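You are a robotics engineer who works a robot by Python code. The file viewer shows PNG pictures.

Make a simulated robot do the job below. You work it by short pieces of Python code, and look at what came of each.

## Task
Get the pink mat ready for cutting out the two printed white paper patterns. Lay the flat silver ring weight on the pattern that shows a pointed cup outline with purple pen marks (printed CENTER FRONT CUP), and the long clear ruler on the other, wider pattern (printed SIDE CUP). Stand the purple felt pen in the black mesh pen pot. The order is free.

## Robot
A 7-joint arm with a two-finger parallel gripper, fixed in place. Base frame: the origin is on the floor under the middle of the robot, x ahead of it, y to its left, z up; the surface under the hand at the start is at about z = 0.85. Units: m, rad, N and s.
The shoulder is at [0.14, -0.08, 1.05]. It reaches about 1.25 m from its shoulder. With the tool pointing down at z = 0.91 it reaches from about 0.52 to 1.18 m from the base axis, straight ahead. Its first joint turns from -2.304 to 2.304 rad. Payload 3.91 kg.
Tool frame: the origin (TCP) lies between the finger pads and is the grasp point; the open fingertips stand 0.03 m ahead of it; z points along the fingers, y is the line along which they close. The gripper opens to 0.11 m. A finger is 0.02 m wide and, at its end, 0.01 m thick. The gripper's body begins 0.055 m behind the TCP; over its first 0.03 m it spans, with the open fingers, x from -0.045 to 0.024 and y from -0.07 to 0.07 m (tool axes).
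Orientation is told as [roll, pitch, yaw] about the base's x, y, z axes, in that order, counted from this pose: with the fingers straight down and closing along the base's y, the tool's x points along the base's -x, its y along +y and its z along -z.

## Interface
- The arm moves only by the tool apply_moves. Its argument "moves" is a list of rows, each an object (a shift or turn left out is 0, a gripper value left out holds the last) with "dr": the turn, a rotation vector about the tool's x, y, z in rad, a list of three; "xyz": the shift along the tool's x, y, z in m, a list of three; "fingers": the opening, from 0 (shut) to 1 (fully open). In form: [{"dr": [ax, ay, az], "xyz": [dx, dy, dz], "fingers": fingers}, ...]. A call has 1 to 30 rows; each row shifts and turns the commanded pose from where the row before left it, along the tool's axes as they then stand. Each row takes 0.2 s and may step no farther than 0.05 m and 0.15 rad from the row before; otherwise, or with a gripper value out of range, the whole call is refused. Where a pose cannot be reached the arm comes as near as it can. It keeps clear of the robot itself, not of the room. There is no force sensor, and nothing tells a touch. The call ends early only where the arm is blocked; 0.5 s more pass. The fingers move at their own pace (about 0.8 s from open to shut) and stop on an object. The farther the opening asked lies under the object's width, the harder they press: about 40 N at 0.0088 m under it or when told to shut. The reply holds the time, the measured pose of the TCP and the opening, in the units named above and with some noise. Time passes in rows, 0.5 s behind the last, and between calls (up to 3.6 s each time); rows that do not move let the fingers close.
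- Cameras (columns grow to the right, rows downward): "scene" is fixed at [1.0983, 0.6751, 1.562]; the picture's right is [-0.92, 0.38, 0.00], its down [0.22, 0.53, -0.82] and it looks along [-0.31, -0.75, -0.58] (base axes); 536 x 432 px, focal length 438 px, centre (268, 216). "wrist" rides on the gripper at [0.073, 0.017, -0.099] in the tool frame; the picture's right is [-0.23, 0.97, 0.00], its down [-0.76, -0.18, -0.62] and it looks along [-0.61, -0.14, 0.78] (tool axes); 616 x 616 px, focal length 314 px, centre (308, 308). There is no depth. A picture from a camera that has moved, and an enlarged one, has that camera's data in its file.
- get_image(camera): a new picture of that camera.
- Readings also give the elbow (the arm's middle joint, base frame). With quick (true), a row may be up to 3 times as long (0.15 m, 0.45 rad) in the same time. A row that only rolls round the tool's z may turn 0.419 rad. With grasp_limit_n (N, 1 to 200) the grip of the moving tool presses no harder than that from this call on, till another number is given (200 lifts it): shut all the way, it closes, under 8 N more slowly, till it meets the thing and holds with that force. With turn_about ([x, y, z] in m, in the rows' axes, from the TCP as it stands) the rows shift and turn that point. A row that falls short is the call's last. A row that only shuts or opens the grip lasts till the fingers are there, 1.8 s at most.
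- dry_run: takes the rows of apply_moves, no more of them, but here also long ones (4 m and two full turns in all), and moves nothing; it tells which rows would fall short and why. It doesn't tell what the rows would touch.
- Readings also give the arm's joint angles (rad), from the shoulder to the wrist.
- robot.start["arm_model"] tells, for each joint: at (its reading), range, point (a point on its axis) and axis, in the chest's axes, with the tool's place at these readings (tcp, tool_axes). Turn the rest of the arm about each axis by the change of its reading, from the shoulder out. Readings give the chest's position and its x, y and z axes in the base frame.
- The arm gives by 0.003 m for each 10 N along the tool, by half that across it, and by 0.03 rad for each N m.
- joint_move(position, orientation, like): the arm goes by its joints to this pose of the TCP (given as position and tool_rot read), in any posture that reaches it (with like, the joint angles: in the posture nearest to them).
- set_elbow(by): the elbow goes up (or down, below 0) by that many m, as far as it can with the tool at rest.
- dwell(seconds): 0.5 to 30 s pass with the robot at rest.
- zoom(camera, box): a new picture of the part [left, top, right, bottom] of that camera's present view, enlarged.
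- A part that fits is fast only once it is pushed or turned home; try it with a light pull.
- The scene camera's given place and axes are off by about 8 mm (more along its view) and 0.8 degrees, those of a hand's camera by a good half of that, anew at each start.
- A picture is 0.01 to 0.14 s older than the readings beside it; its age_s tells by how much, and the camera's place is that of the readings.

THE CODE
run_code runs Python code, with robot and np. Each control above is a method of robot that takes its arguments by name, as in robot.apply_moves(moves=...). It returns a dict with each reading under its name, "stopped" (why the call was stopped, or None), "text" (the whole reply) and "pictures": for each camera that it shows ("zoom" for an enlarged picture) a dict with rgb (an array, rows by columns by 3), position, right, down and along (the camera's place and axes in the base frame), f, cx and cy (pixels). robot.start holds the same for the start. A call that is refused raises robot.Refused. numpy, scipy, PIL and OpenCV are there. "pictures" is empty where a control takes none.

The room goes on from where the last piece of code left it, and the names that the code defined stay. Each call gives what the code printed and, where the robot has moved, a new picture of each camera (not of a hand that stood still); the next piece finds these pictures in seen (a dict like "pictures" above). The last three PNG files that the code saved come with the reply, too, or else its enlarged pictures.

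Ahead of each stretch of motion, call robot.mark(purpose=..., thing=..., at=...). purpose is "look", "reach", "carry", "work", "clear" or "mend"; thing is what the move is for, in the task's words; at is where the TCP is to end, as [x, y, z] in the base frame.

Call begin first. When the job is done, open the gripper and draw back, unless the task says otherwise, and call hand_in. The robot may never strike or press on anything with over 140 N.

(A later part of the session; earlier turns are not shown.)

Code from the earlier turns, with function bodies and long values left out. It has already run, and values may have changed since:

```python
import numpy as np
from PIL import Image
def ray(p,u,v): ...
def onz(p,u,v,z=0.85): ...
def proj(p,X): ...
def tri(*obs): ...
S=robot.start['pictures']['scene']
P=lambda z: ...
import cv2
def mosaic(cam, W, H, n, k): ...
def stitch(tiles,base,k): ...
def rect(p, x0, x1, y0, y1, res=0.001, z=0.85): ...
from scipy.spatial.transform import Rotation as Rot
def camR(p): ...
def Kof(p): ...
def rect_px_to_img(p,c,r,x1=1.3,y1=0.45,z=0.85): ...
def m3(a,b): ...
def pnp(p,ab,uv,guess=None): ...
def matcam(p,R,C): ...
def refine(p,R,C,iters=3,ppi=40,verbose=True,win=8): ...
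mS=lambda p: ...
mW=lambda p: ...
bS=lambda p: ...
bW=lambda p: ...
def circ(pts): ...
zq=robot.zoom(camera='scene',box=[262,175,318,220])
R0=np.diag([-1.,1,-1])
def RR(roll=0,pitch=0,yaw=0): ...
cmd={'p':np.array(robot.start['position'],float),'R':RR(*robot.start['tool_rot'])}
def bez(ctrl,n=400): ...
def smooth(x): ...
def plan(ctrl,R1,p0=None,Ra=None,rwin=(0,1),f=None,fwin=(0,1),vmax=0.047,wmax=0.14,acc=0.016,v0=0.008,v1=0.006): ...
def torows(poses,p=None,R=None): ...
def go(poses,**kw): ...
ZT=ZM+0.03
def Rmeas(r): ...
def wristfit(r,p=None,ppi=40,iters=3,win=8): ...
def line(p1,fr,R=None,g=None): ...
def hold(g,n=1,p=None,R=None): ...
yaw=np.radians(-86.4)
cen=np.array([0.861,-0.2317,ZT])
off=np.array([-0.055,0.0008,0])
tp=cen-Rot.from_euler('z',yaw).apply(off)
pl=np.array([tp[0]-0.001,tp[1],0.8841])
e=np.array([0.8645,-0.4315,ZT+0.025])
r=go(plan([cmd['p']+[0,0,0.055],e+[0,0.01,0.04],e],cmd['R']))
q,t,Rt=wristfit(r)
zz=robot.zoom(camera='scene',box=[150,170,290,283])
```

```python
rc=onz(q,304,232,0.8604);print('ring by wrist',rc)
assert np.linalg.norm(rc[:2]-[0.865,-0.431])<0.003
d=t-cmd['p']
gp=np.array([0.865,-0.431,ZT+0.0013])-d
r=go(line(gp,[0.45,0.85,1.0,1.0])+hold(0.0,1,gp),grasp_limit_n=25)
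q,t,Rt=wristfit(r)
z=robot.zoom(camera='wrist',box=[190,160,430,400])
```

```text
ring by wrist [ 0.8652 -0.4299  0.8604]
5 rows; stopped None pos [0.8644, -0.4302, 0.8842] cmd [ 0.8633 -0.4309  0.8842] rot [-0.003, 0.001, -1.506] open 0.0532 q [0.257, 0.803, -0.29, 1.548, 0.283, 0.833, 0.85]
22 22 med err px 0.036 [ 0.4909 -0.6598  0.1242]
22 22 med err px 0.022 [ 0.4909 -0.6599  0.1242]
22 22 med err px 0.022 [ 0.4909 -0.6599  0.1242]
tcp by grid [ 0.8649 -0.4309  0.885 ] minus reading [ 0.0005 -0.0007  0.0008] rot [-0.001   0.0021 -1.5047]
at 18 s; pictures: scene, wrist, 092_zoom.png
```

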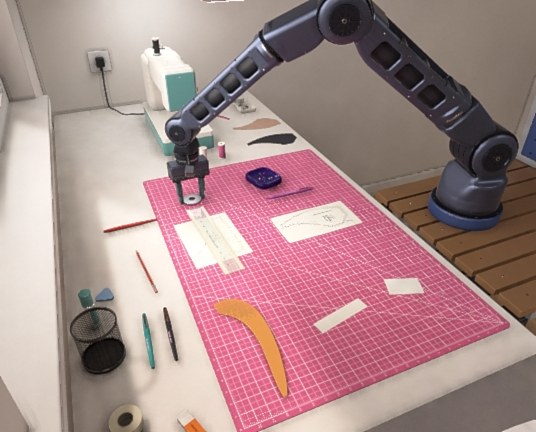

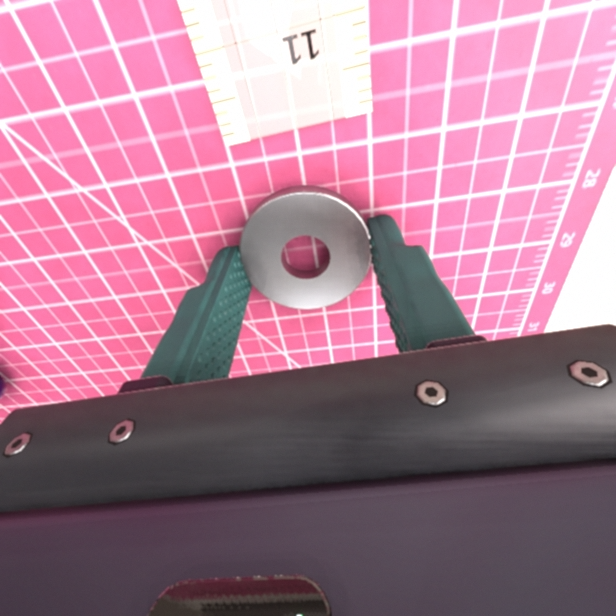

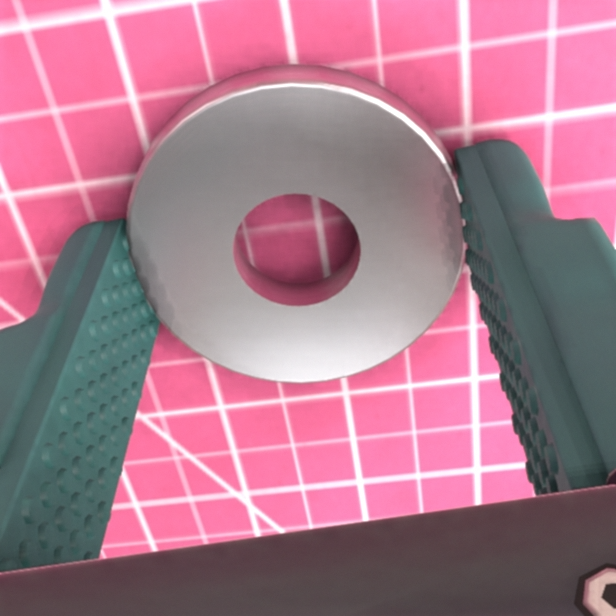

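```python
zg_ring=t[2];print('ring in grip',onz(q,306,256,0.8604)-t)
tp=np.array([0.562,-0.198,zg_ring+0.0004])
robot.mark(purpose='carry',thing='flat silver ring weight',at=[float(x) for x in tp])
e=tp+[0,0,0.014]
r=go(plan([cmd['p']+[0,0,0.09],e+[0.01,-0.01,0.07],e],RR(),rwin=(0.06,0.94),vmax=0.045,wmax=0.13,acc=0.011,v0=0.006,v1=0.005))
q,t,Rt=wristfit(r)
zz=robot.zoom(camera='scene',box=[255,160,375,257])
Image.fromarray(cv2.resize(P(zz)['rgb'],None,fx=2,fy=2,interpolation=cv2.INTER_CUBIC)).save('a.png')
```

```text
ring in grip [ 0.0002  0.0011 -0.0246]
17 rows; stopped None pos [0.5612, -0.1977, 0.9008] cmd [ 0.562  -0.198   0.8994] rot [-0.002, 0.003, 0.005] open 0.0532 q [0.304, 0.314, 0.037, 2.443, -0.037, 0.386, -0.241]
26 24 med err px 0.035 [ 0.1119 -0.4759  0.1388]
26 24 med err px 0.031 [ 0.1119 -0.4759  0.1388]
26 24 med err px 0.03 [ 0.1119 -0.4759  0.1388]
tcp by grid [ 0.562  -0.1983  0.8997] minus reading [ 0.0008 -0.0006 -0.0011] rot [-0.002   0.001   0.0033]
at 22 s; pictures: scene, wrist, a.png
```

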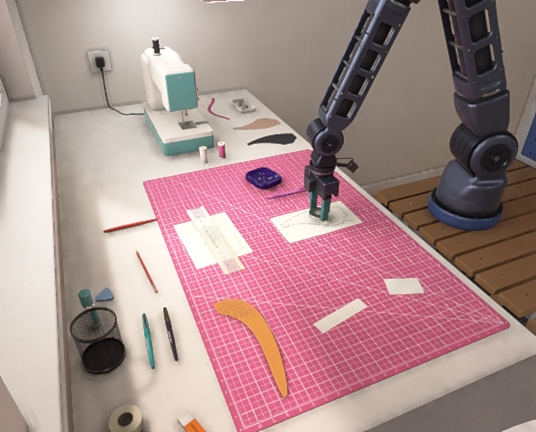

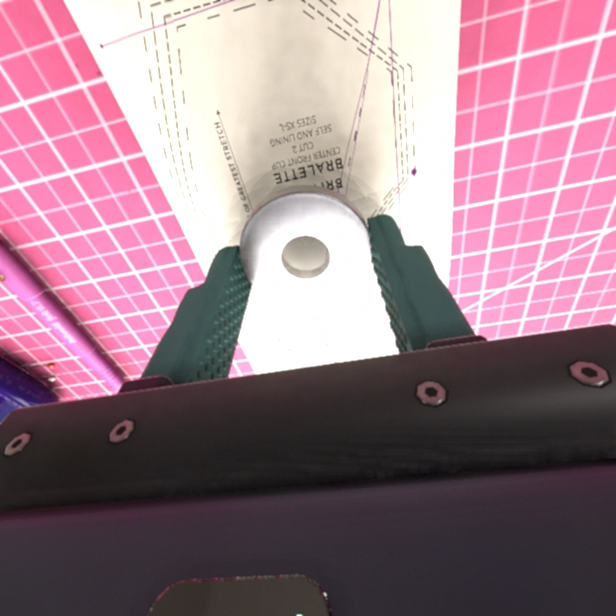

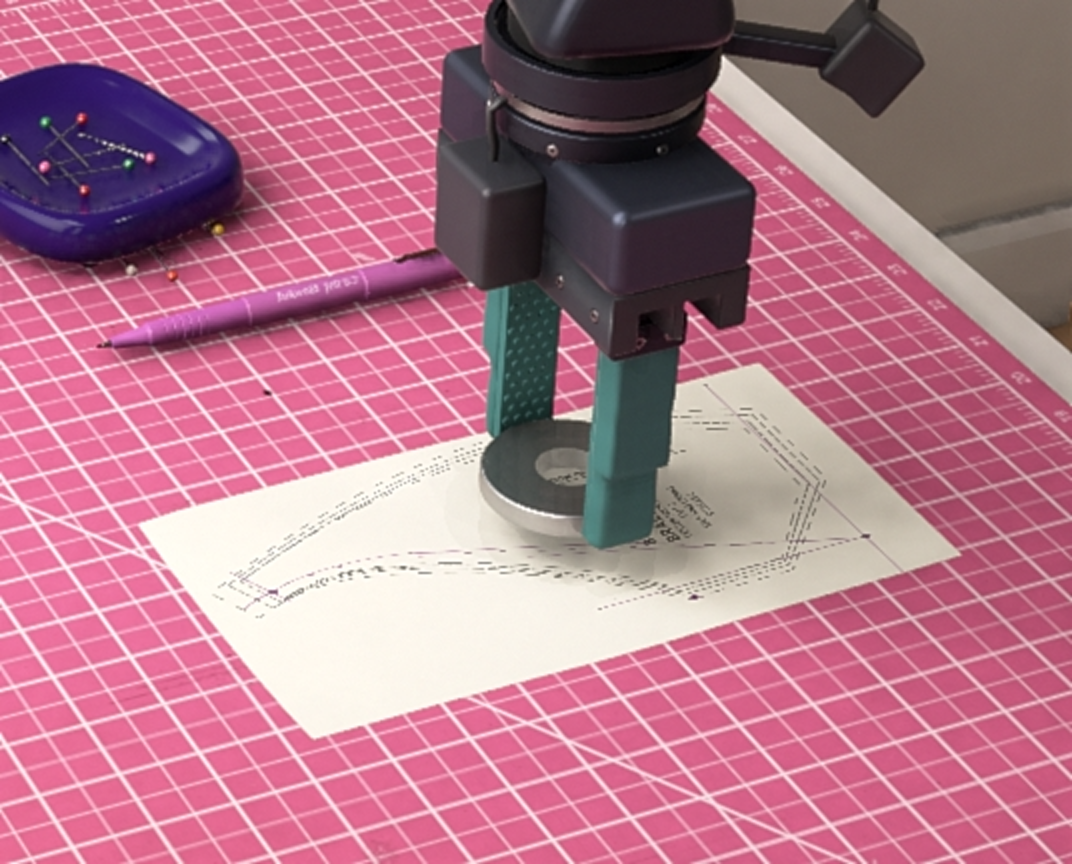

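```python
pl=cmd['p']+[0,0,(zg_ring+0.0002)-t[2]]
r=go(line(pl,[0.45,0.8,1.0,1.0]))
robot.mark(purpose='clear',thing='flat silver ring weight',at=[float(pl[0]),float(pl[1]),0.915])
r=go(hold(0.07))
robot.mark(purpose='reach',thing='purple felt pen',at=[0.614,-0.3475,float(ZT+0.001)])
e=np.array([0.614,-0.3475,ZT+0.032])
ps=plan([cmd['p']+[0,0,0.07],e+[-0.003,0.01,0.045],e],RR(),f=(0.07,0.03),fwin=(0.3,0.75))
r=go(ps)
q,t,Rt=wristfit(r)
z=robot.zoom(camera='wrist',box=[130,0,480,350])
zz=robot.zoom(camera='scene',box=[255,160,375,257])
Image.fromarray(cv2.resize(P(zz)['rgb'],None,fx=2,fy=2,interpolation=cv2.INTER_CUBIC)).save('a.png')
Image.fromarray(P(z)['rgb']).save('b.png')
```

```text
4 rows; stopped None pos [0.5613, -0.1963, 0.8834] cmd [ 0.562 -0.198  0.885] rot [-0.002, 0.001, 0.005] open 0.0534 q [0.298, 0.346, 0.033, 2.447, -0.038, 0.349, -0.234]
1 rows; stopped None pos [0.5613, -0.1963, 0.8831] cmd [ 0.562 -0.198  0.885] rot [-0.002, 0.001, 0.005] open 0.07 q [0.298, 0.346, 0.033, 2.447, -0.038, 0.349, -0.234]
7 rows; stopped None pos [0.6152, -0.3474, 0.913] cmd [ 0.614  -0.3475  0.9147] rot [0.003, 0.003, 0.005] open 0.0303 q [0.524, 0.41, 0.014, 2.206, -0.007, 0.527, -0.511]
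24 22 med err px 0.047 [ 0.1649 -0.6252  0.1527]
28 25 med err px 0.036 [ 0.1649 -0.6252  0.1527]
28 25 med err px 0.031 [ 0.1649 -0.6252  0.1527]
tcp by grid [ 0.6151 -0.347   0.9135] minus reading [-0.0001  0.0004  0.0005] rot [0.0032 0.001  0.005 ]
at 25 s; pictures: scene, wrist, a.png, b.png
```

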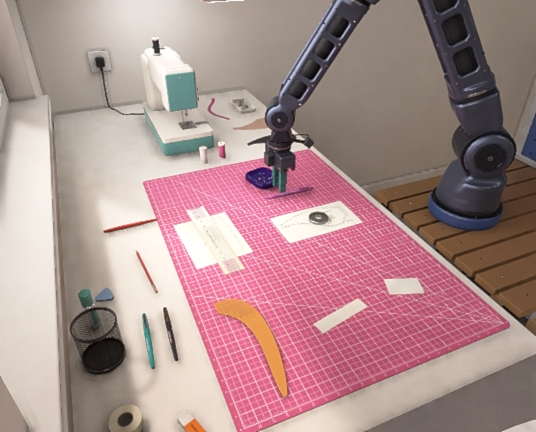

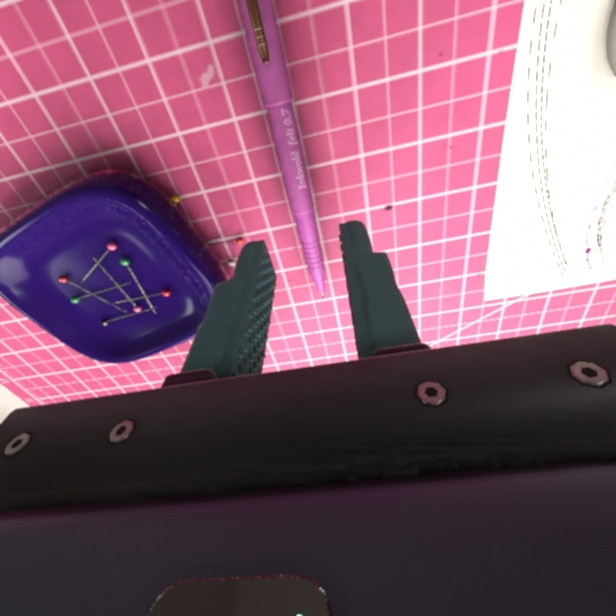

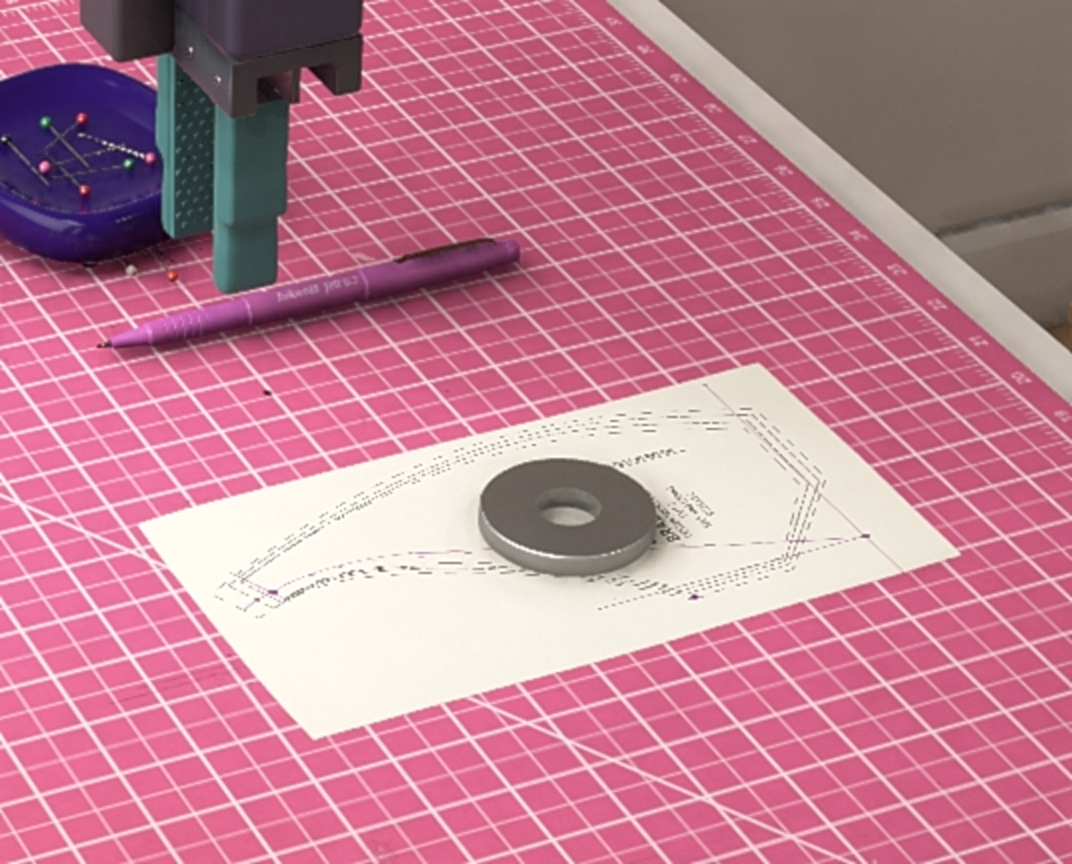

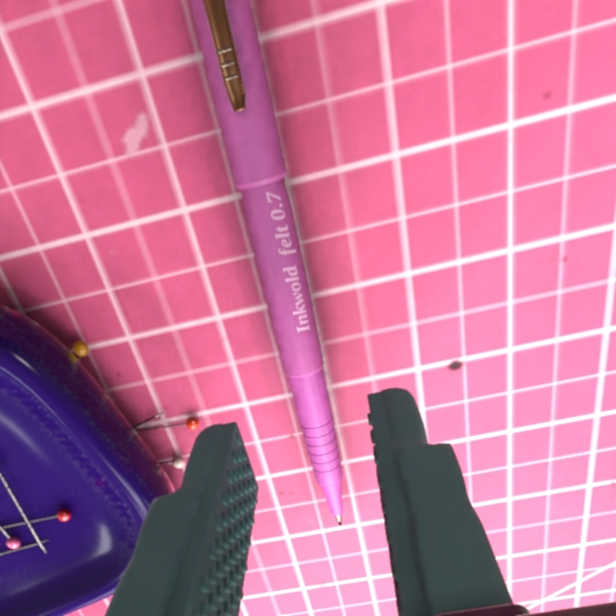

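```python
wz=matcam(P(z),camR(q),q['position']);sz=bS(P(zq))
print('tip',tri((wz,339,524),(sz,70/2,459/2)))
print('joint',tri((wz,305,375),(sz,396/2,378/2)),'cap edge',tri((wz,262,183),(sz,648/2,320/2)))
for a,b in(((238,188),(286,179)),((289,378),(324,371)),((304,432),(335,426))):
    A,B=onz(wz,*a,0.8575),onz(wz,*b,0.8575);print((A+B)/2,np.linalg.norm(A-B))
print('pin',tri((wz,193,423),(sz,233/2,307/2)))
print(cmd['p'],t)
```

```text
tip (array([ 0.6601, -0.3473,  0.8576]), [np.float64(0.0001), np.float64(0.0001)])
joint (array([ 0.6056, -0.3459,  0.8607]), [np.float64(0.0011), np.float64(0.0011)]) cap edge (array([ 0.5611, -0.3457,  0.8606]), [np.float64(0.0009), np.float64(0.0009)])
[ 0.5622 -0.3465  0.8575] 0.01108233129624898
[ 0.6076 -0.3465  0.8575] 0.009881204538264837
[ 0.6246 -0.3464  0.8575] 0.009327738025328727
pin (array([ 0.6162, -0.3832,  0.8549]), [np.float64(0.0002), np.float64(0.0002)])
[ 0.614  -0.3475  0.9147] [ 0.6151 -0.347   0.9135]
at 25 s; pictures: none, as the robot has not moved
```

```python
d=t-cmd['p']
gp=np.array([0.614,-0.3465,ZT+0.0006])-d
r=go(line(gp,[0.4,0.8,1.0,1.0])+hold(0.0,1,gp),grasp_limit_n=20)
q,t,Rt=wristfit(r)
z=robot.zoom(camera='wrist',box=[130,0,480,350])
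zz=robot.zoom(camera='scene',box=[255,160,325,216])
Image.fromarray(cv2.resize(P(zz)['rgb'],None,fx=2,fy=2,interpolation=cv2.INTER_CUBIC)).save('a.png')
Image.fromarray(P(z)['rgb']).save('b.png')
```

```text
5 rows; stopped None pos [0.614, -0.3466, 0.8847] cmd [ 0.6129 -0.347   0.8845] rot [0.003, 0.003, 0.005] open 0.0105 q [0.525, 0.459, 0.012, 2.217, -0.007, 0.469, -0.513]
17 17 med err px 0.037 [ 0.1631 -0.6259  0.1235]
20 19 med err px 0.029 [ 0.1631 -0.6259  0.1235]
20 19 med err px 0.033 [ 0.1631 -0.6259  0.1235]
tcp by grid [ 0.6131 -0.3476  0.8842] minus reading [-0.0009 -0.001  -0.0005] rot [0.0044 0.0016 0.0048]
at 28 s; pictures: scene, wrist, a.png, b.png
```

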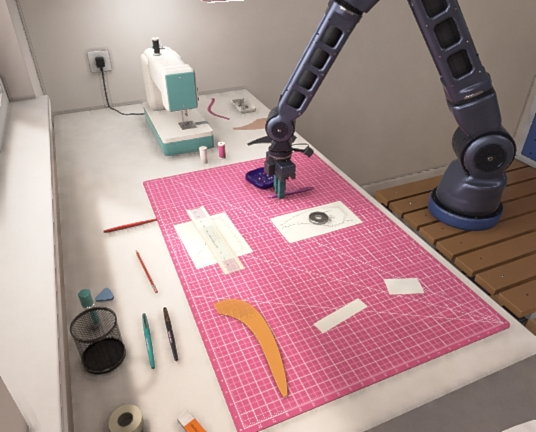

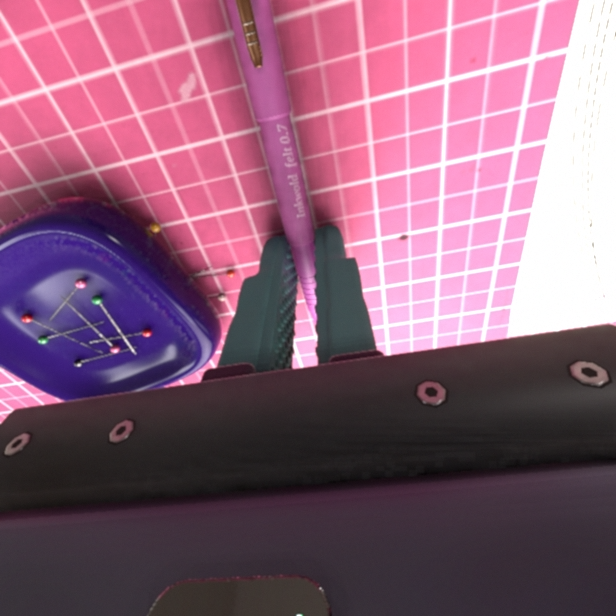

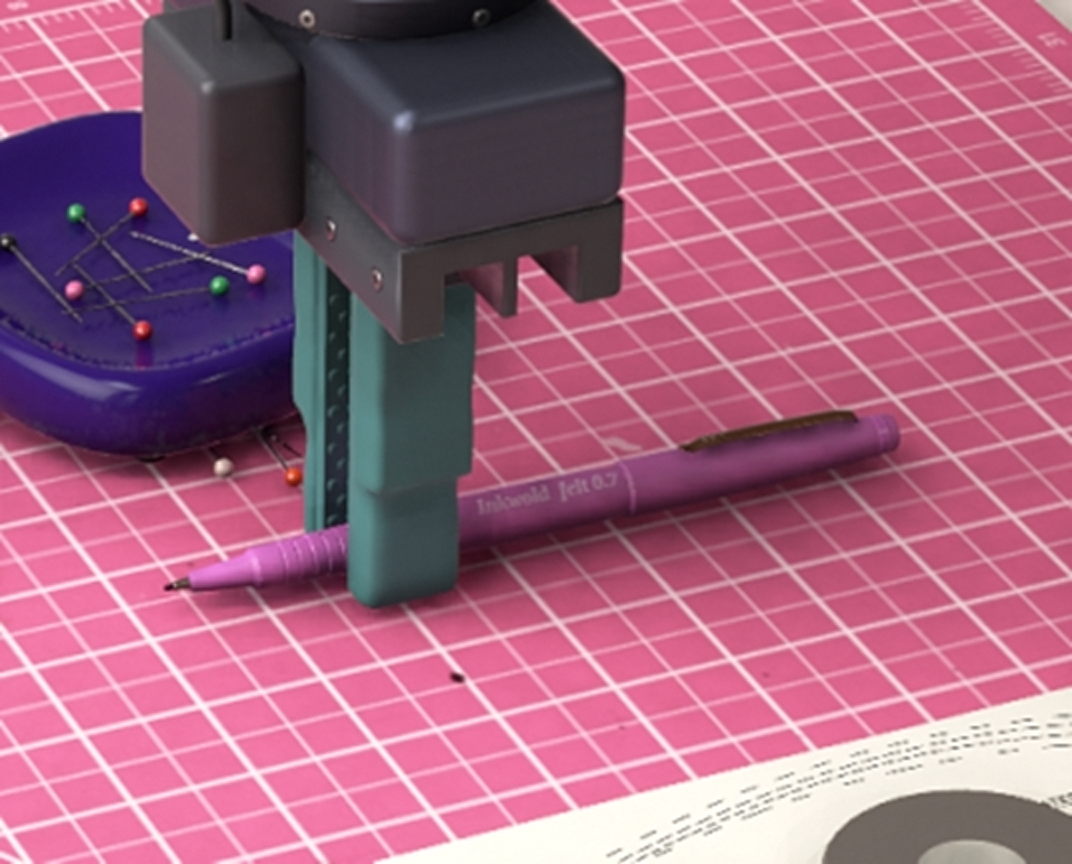

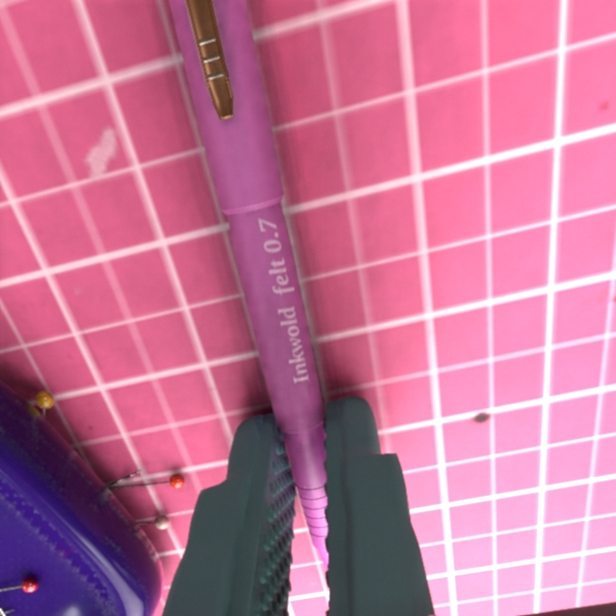

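```python
pen_b=Rt.T@(np.array([0.4983,-0.3472,0.858])-t);pen_t=Rt.T@(np.array([0.660,-0.3473,0.8576])-t);print(pen_b,pen_t)
pot=np.array([1.1705,0.046]);AX=np.array([0.1408,-0.0803])
azi=lambda p:np.arctan2(p[1]-AX[1],p[0]-AX[0])
def Rarm(az,pitch,rho): return Rot.from_euler('z',az).as_matrix()@Rot.from_euler('y',pitch).as_matrix()@R0@Rot.from_euler('z',rho).as_matrix()
azp=azi(pot);PIT=np.radians(-78);Rp=Rarm(azp,PIT,0);u=np.array([np.cos(azp),np.sin(azp),0])
e=np.r_[pot,0.968]-0.003*u-Rp@pen_b;print('e',e)
p0=cmd['p'].copy();rho0=azi(p0)
ps=plan([p0+[0,0,0.17],e+[-0.16,-0.11,0.03],e],cmd['R'],vmax=0.046,acc=0.010,v0=0.006,v1=0.005)
pts=np.array([p0]+[x[0] for x in ps]);s=np.cumsum(np.linalg.norm(np.diff(pts,axis=0),axis=1));s/=s[-1]
def ramp(x,a,b): x=np.clip((x-a)/(b-a),0,1);return 0.4*x+0.6*smooth(x)
carry=[(x[0],Rarm(azi(x[0]) if si<1 else azp,PIT*ramp(si,0.05,0.93),rho0*(1-ramp(si,0.05,0.8))),None) for x,si in zip(ps,s)]
rows=torows(carry)
for (p,R,_),rw in zip(carry,rows): print(p,'cap',p+R@pen_b,'cam z',(p+R@[0.09,0.017,-0.11])[2].round(3),np.linalg.norm(rw['xyz']).round(3),np.linalg.norm(rw['dr']).round(3))
fin=np.r_[pot,0.854]+0.008*u-Rp@pen_b;print(fin)
print(robot.dry_run(moves=rows+torows([(fin,Rp,None)],carry[-1][0],carry[-1][1]))['text'])
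```

```text
[0.1148 0.0008 0.0264] [-0.0469 -0.0001  0.0265]
e [1.1657 0.0446 1.0858]
[ 0.6135 -0.3466  0.8952] cap [ 0.4987 -0.3459  0.8688] cam z 1.005 0.011 0.001
[ 0.6174 -0.3437  0.9152] cap [ 0.5026 -0.344   0.8888] cam z 1.025 0.021 0.008
[ 0.6292 -0.3353  0.9416] cap [ 0.515  -0.3374  0.913 ] cam z 1.05 0.03 0.026
[ 0.6518 -0.3191  0.9703] cap [ 0.5391 -0.3242  0.9365] cam z 1.074 0.04 0.055
[ 0.6823 -0.2973  0.9958] cap [ 0.5724 -0.3056  0.9543] cam z 1.091 0.045 0.078
[ 0.7154 -0.2737  1.0161] cap [ 0.6096 -0.2846  0.9653] cam z 1.102 0.045 0.092
[ 0.7498 -0.2491  1.0326] cap [ 0.6499 -0.2618  0.9715] cam z 1.106 0.045 0.104
[ 0.785  -0.224   1.0463] cap [ 0.6927 -0.2374  0.9743] cam z 1.105 0.045 0.114
[ 0.8208 -0.1985  1.0577] cap [ 0.7379 -0.2118  0.9751] cam z 1.101 0.045 0.121
[ 0.857  -0.1727  1.0673] cap [ 0.7849 -0.1849  0.9749] cam z 1.093 0.045 0.125
[ 0.8934 -0.1468  1.0752] cap [ 0.8334 -0.1571  0.9744] cam z 1.084 0.045 0.125
[ 0.9301 -0.1208  1.0816] cap [ 0.8825 -0.1286  0.9742] cam z 1.074 0.045 0.123
[ 0.9669 -0.0947  1.0867] cap [ 0.9317 -0.0997  0.9744] cam z 1.064 0.045 0.116
[ 1.0039 -0.0686  1.0903] cap [ 0.9802 -0.0708  0.9749] cam z 1.054 0.045 0.106
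[ 1.041  -0.0425  1.0925] cap [ 1.0274 -0.0423  0.9755] cam z 1.044 0.045 0.092
[ 1.0757 -0.0181  1.0931] cap [ 1.07   -0.0176  0.9754] cam z 1.036 0.042 0.072
[1.1049 0.0024 1.0924] cap [1.1044 0.0032 0.9746] cam z 1.03 0.036 0.048
[1.1285 0.0188 1.0908] cap [1.1303 0.0199 0.973 ] cam z 1.026 0.029 0.025
[1.1465 0.0313 1.0888] cap [1.1483 0.0324 0.971 ] cam z 1.024 0.022 0.011
[1.1589 0.0399 1.087 ] cap [1.1607 0.0409 0.9692] cam z 1.022 0.015 0.007
[1.1657 0.0446 1.0858] cap [1.1675 0.0456 0.968 ] cam z 1.021 0.008 0.005
[1.1766 0.0459 0.9718]
every row is in reach
at 28 s; pictures: scene, wrist
```

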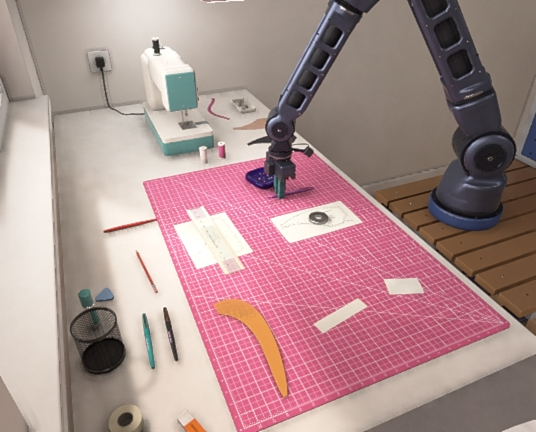

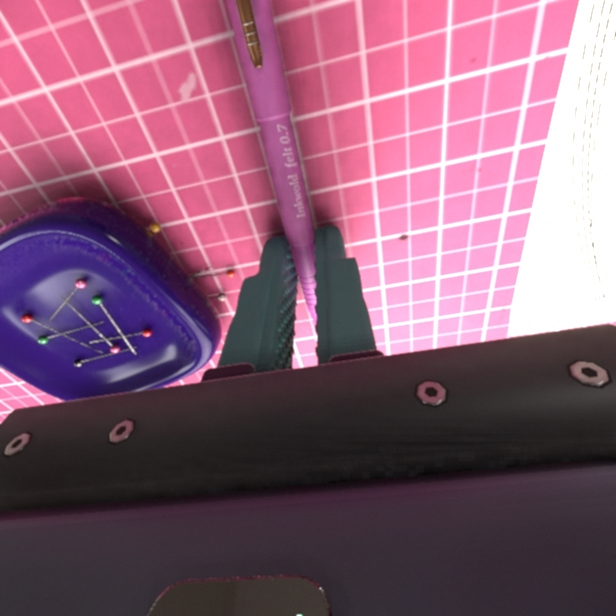

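```python
robot.mark(purpose='carry',thing='purple felt pen',at=[float(x) for x in fin])
r=go(carry)
zz=robot.zoom(camera='scene',box=[20,200,240,390])
Image.fromarray(cv2.resize(P(zz)['rgb'],None,fx=2,fy=2,interpolation=cv2.INTER_CUBIC)).save('a.png')
Rt=Rmeas(r);t=np.array(r['position'])
print('cap end expected px',proj(bS(P(zz)),t+Rt@pen_b)*2,'tip',proj(bS(P(zz)),t+Rt@pen_t)*2,P(zz)['rgb'].shape)
```

```text
21 rows; stopped None pos [1.1645, 0.0443, 1.0839] cmd [1.1657 0.0446 1.0858] rot [-0.008, -1.362, 0.129] open 0.0101 q [-0.091, 0.784, 0.045, 1.456, 0.017, -0.457, -0.049]
cap end expected px [367.6829 517.1264] tip [164.1716 235.2982] (432, 536, 3)
at 33 s; pictures: scene, wrist, a.png
```

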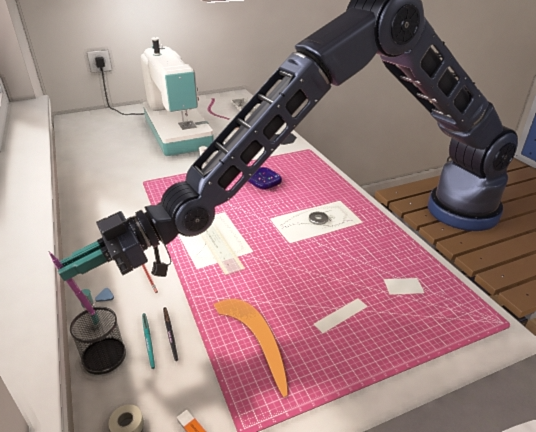

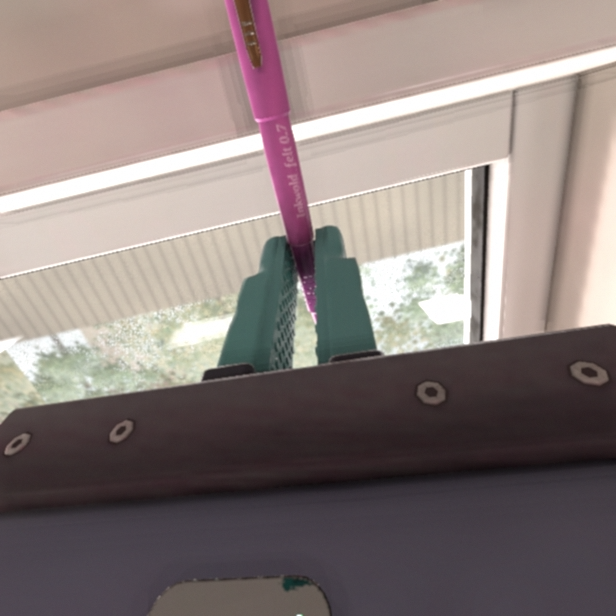

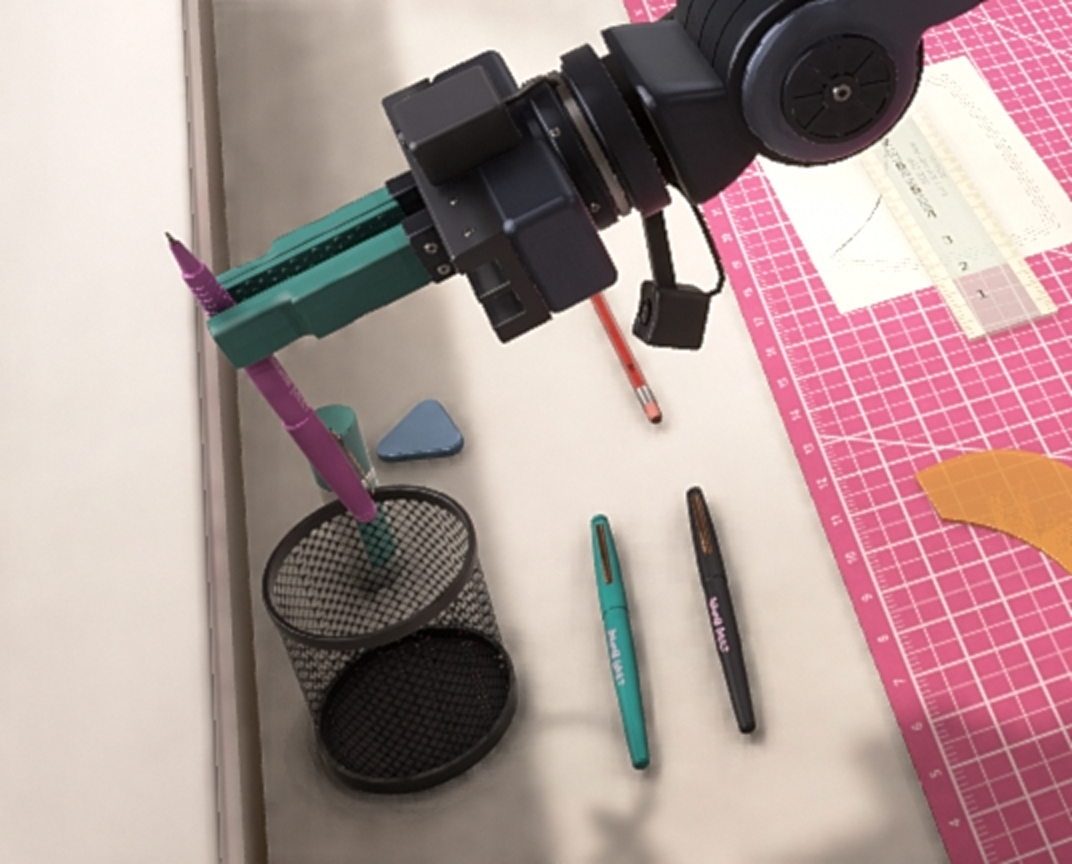

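```python
fin2=fin+[0.0005,0,0.0013]
r=go(plan([cmd['p']+[0.001,0,-0.04],fin2+[0,0,0.04],fin2],Rp,vmax=0.03,acc=0.008,v0=0.006,v1=0.003))
zz=robot.zoom(camera='scene',box=[40,260,200,389])
Image.fromarray(cv2.resize(P(zz)['rgb'],None,fx=2,fy=2,interpolation=cv2.INTER_CUBIC)).save('a.png')
Rt=Rmeas(r);t=np.array(r['position'])
print('cap end',t+Rt@pen_b,proj(bS(P(zz)),t+Rt@pen_b)*2,'tip',proj(bS(P(zz)),t+Rt@pen_t)*2)
```

```text
8 rows; stopped None pos [1.1752, 0.0482, 0.9724] cmd [1.1771 0.0459 0.9731] rot [-0.01, -1.362, 0.131] open 0.0101 q [-0.093, 0.93, 0.045, 1.431, 0.01, -0.581, -0.047]
cap end [1.1772 0.049  0.8546] [404.4128 647.3332] tip [134.3709 303.7086]
at 35 s; pictures: scene, wrist, a.png
```

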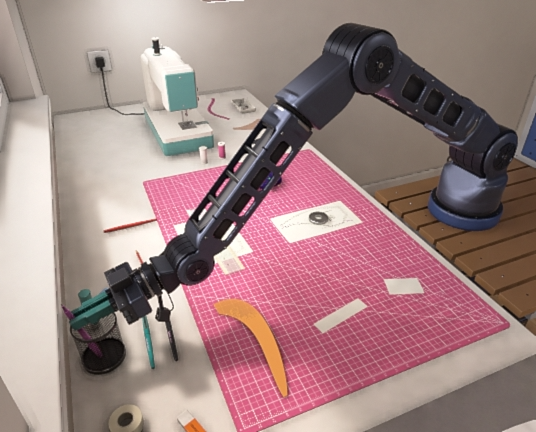

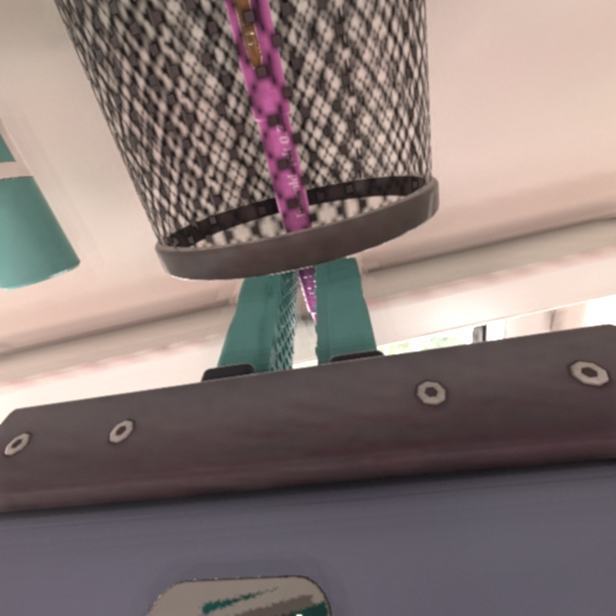

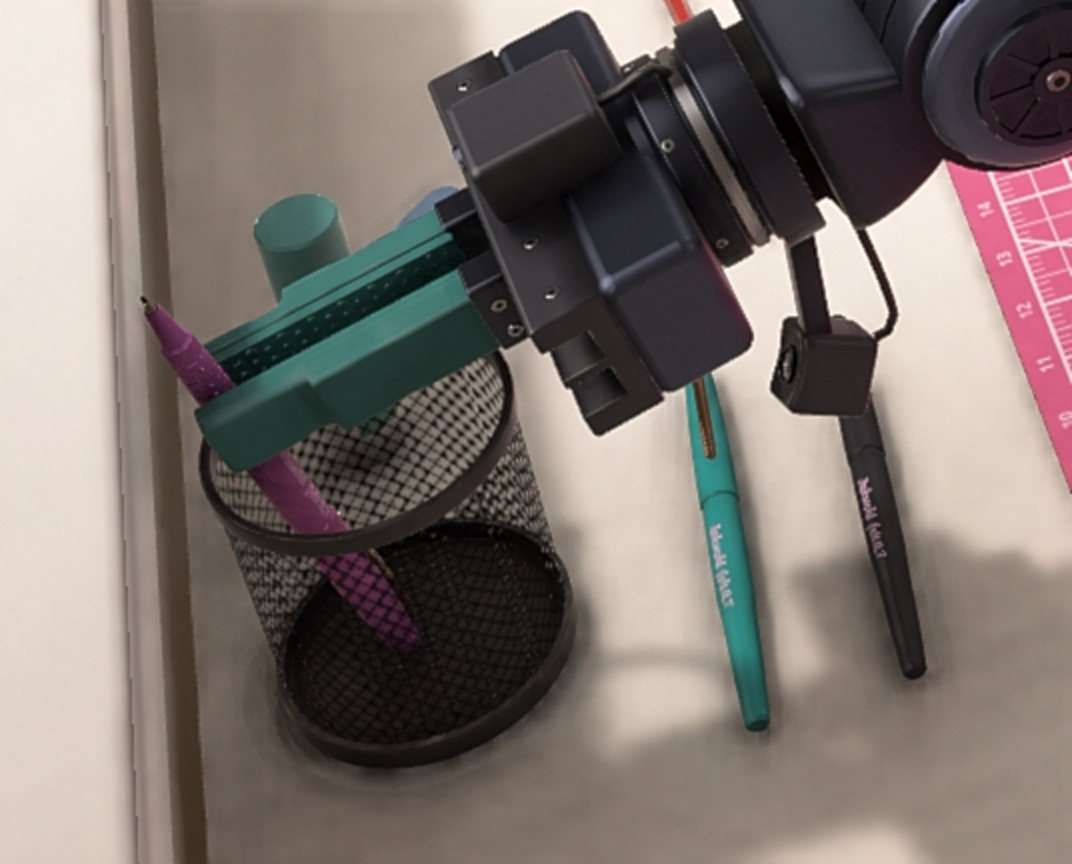

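```python
e=cmd['p']-0.15*u+[0,0,0.11]
robot.mark(purpose='clear',thing='purple felt pen',at=[float(x) for x in e])
r=go(hold(0.045))
r=go(plan([cmd['p']-0.07*Rp[:,2]+[0,0,0.01],e],Rp,f=(0.045,0.11),fwin=(0.2,0.9),acc=0.012))
zz=robot.zoom(camera='scene',box=[40,260,200,389])
Image.fromarray(cv2.resize(P(zz)['rgb'],None,fx=2,fy=2,interpolation=cv2.INTER_CUBIC)).save('a.png')
z2=robot.zoom(camera='scene',box=[160,150,380,290])
Image.fromarray(cv2.resize(P(z2)['rgb'],None,fx=2,fy=2,interpolation=cv2.INTER_CUBIC)).save('b.png')
s1=robot.get_image(camera='scene')['pictures']['scene']['rgb']
Image.fromarray(cv2.resize(np.clip(np.abs(s1.astype(int)-S['rgb'])*2,0,255).astype(np.uint8),None,fx=2,fy=2)).save('c.png')
```

```text
1 rows; stopped None pos [1.1753, 0.0481, 0.9721] cmd [1.1771 0.0459 0.9731] rot [-0.008, -1.362, 0.131] open 0.0454 q [-0.093, 0.93, 0.045, 1.431, 0.01, -0.581, -0.047]
8 rows; stopped None pos [1.029, 0.0289, 1.0836] cmd [1.0282 0.0277 1.0831] rot [-0.01, -1.366, 0.135] open 0.1101 q [-0.082, 0.588, 0.051, 1.847, 0.012, -0.658, -0.038]
at 37 s; pictures: scene, wrist, a.png, b.png, c.png
```

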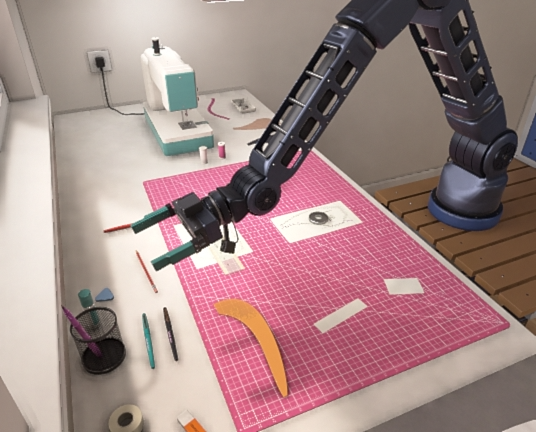

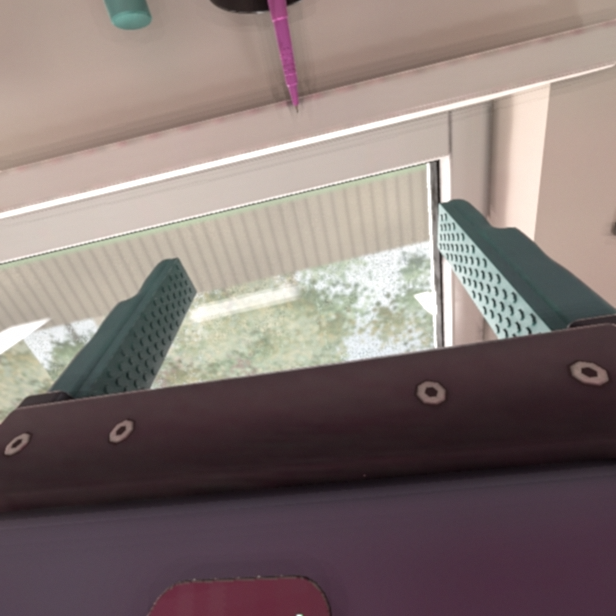

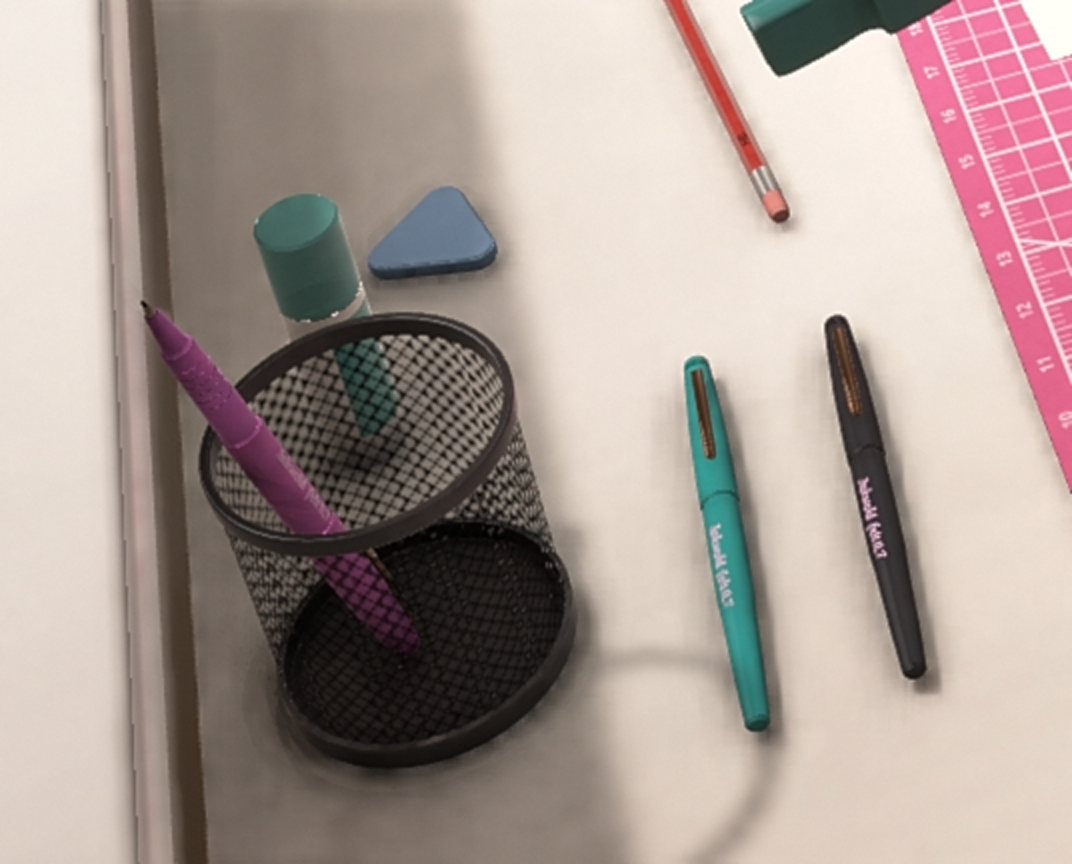

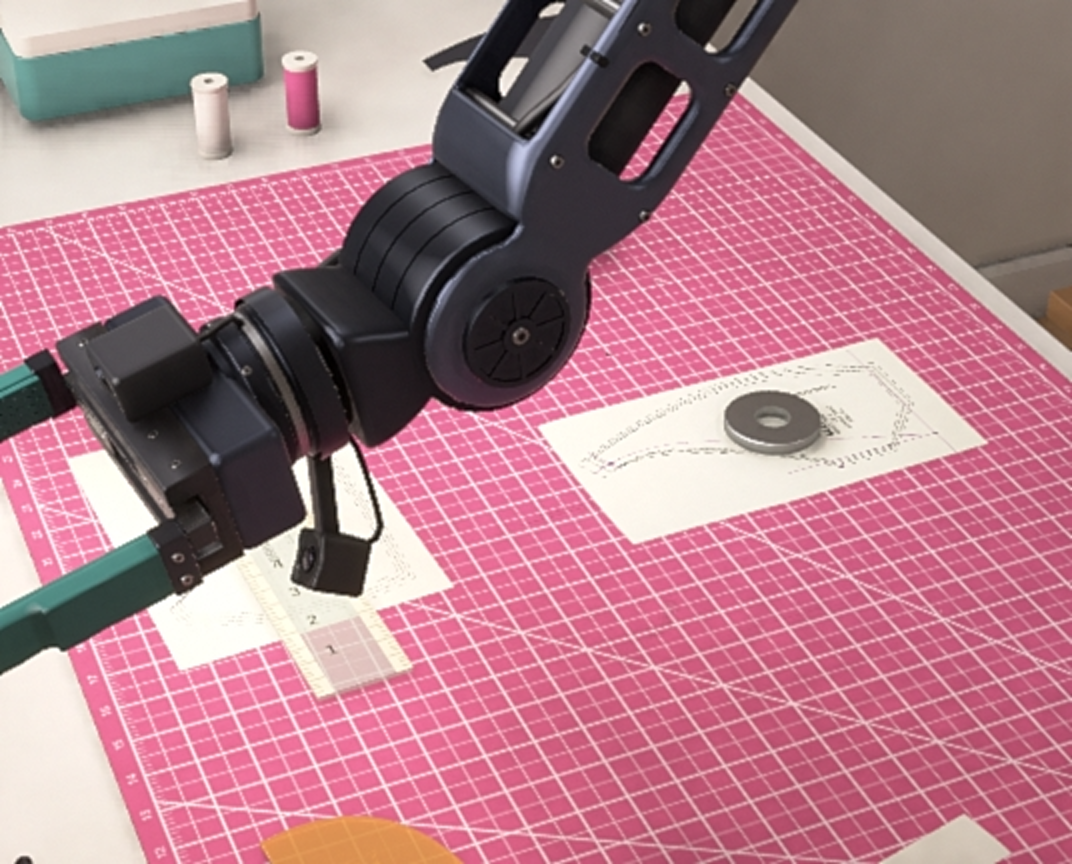

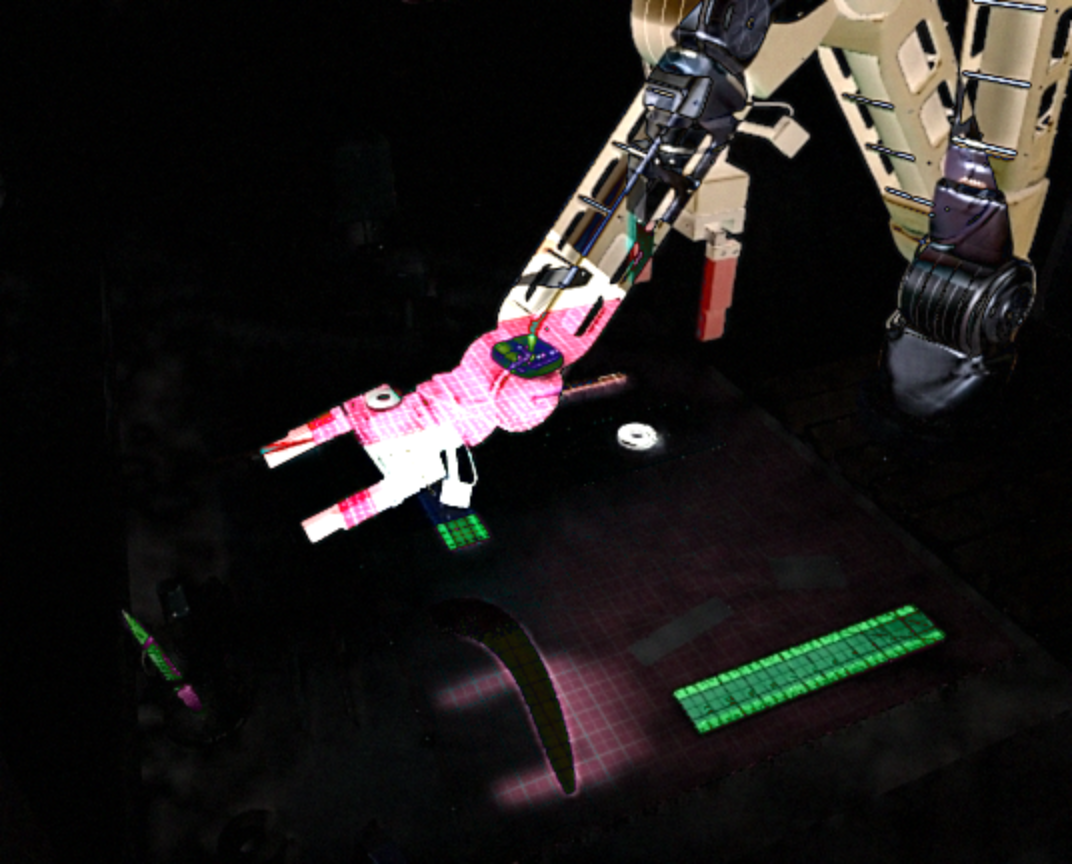

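Request:
hand_in()

```text
Handed in.
```

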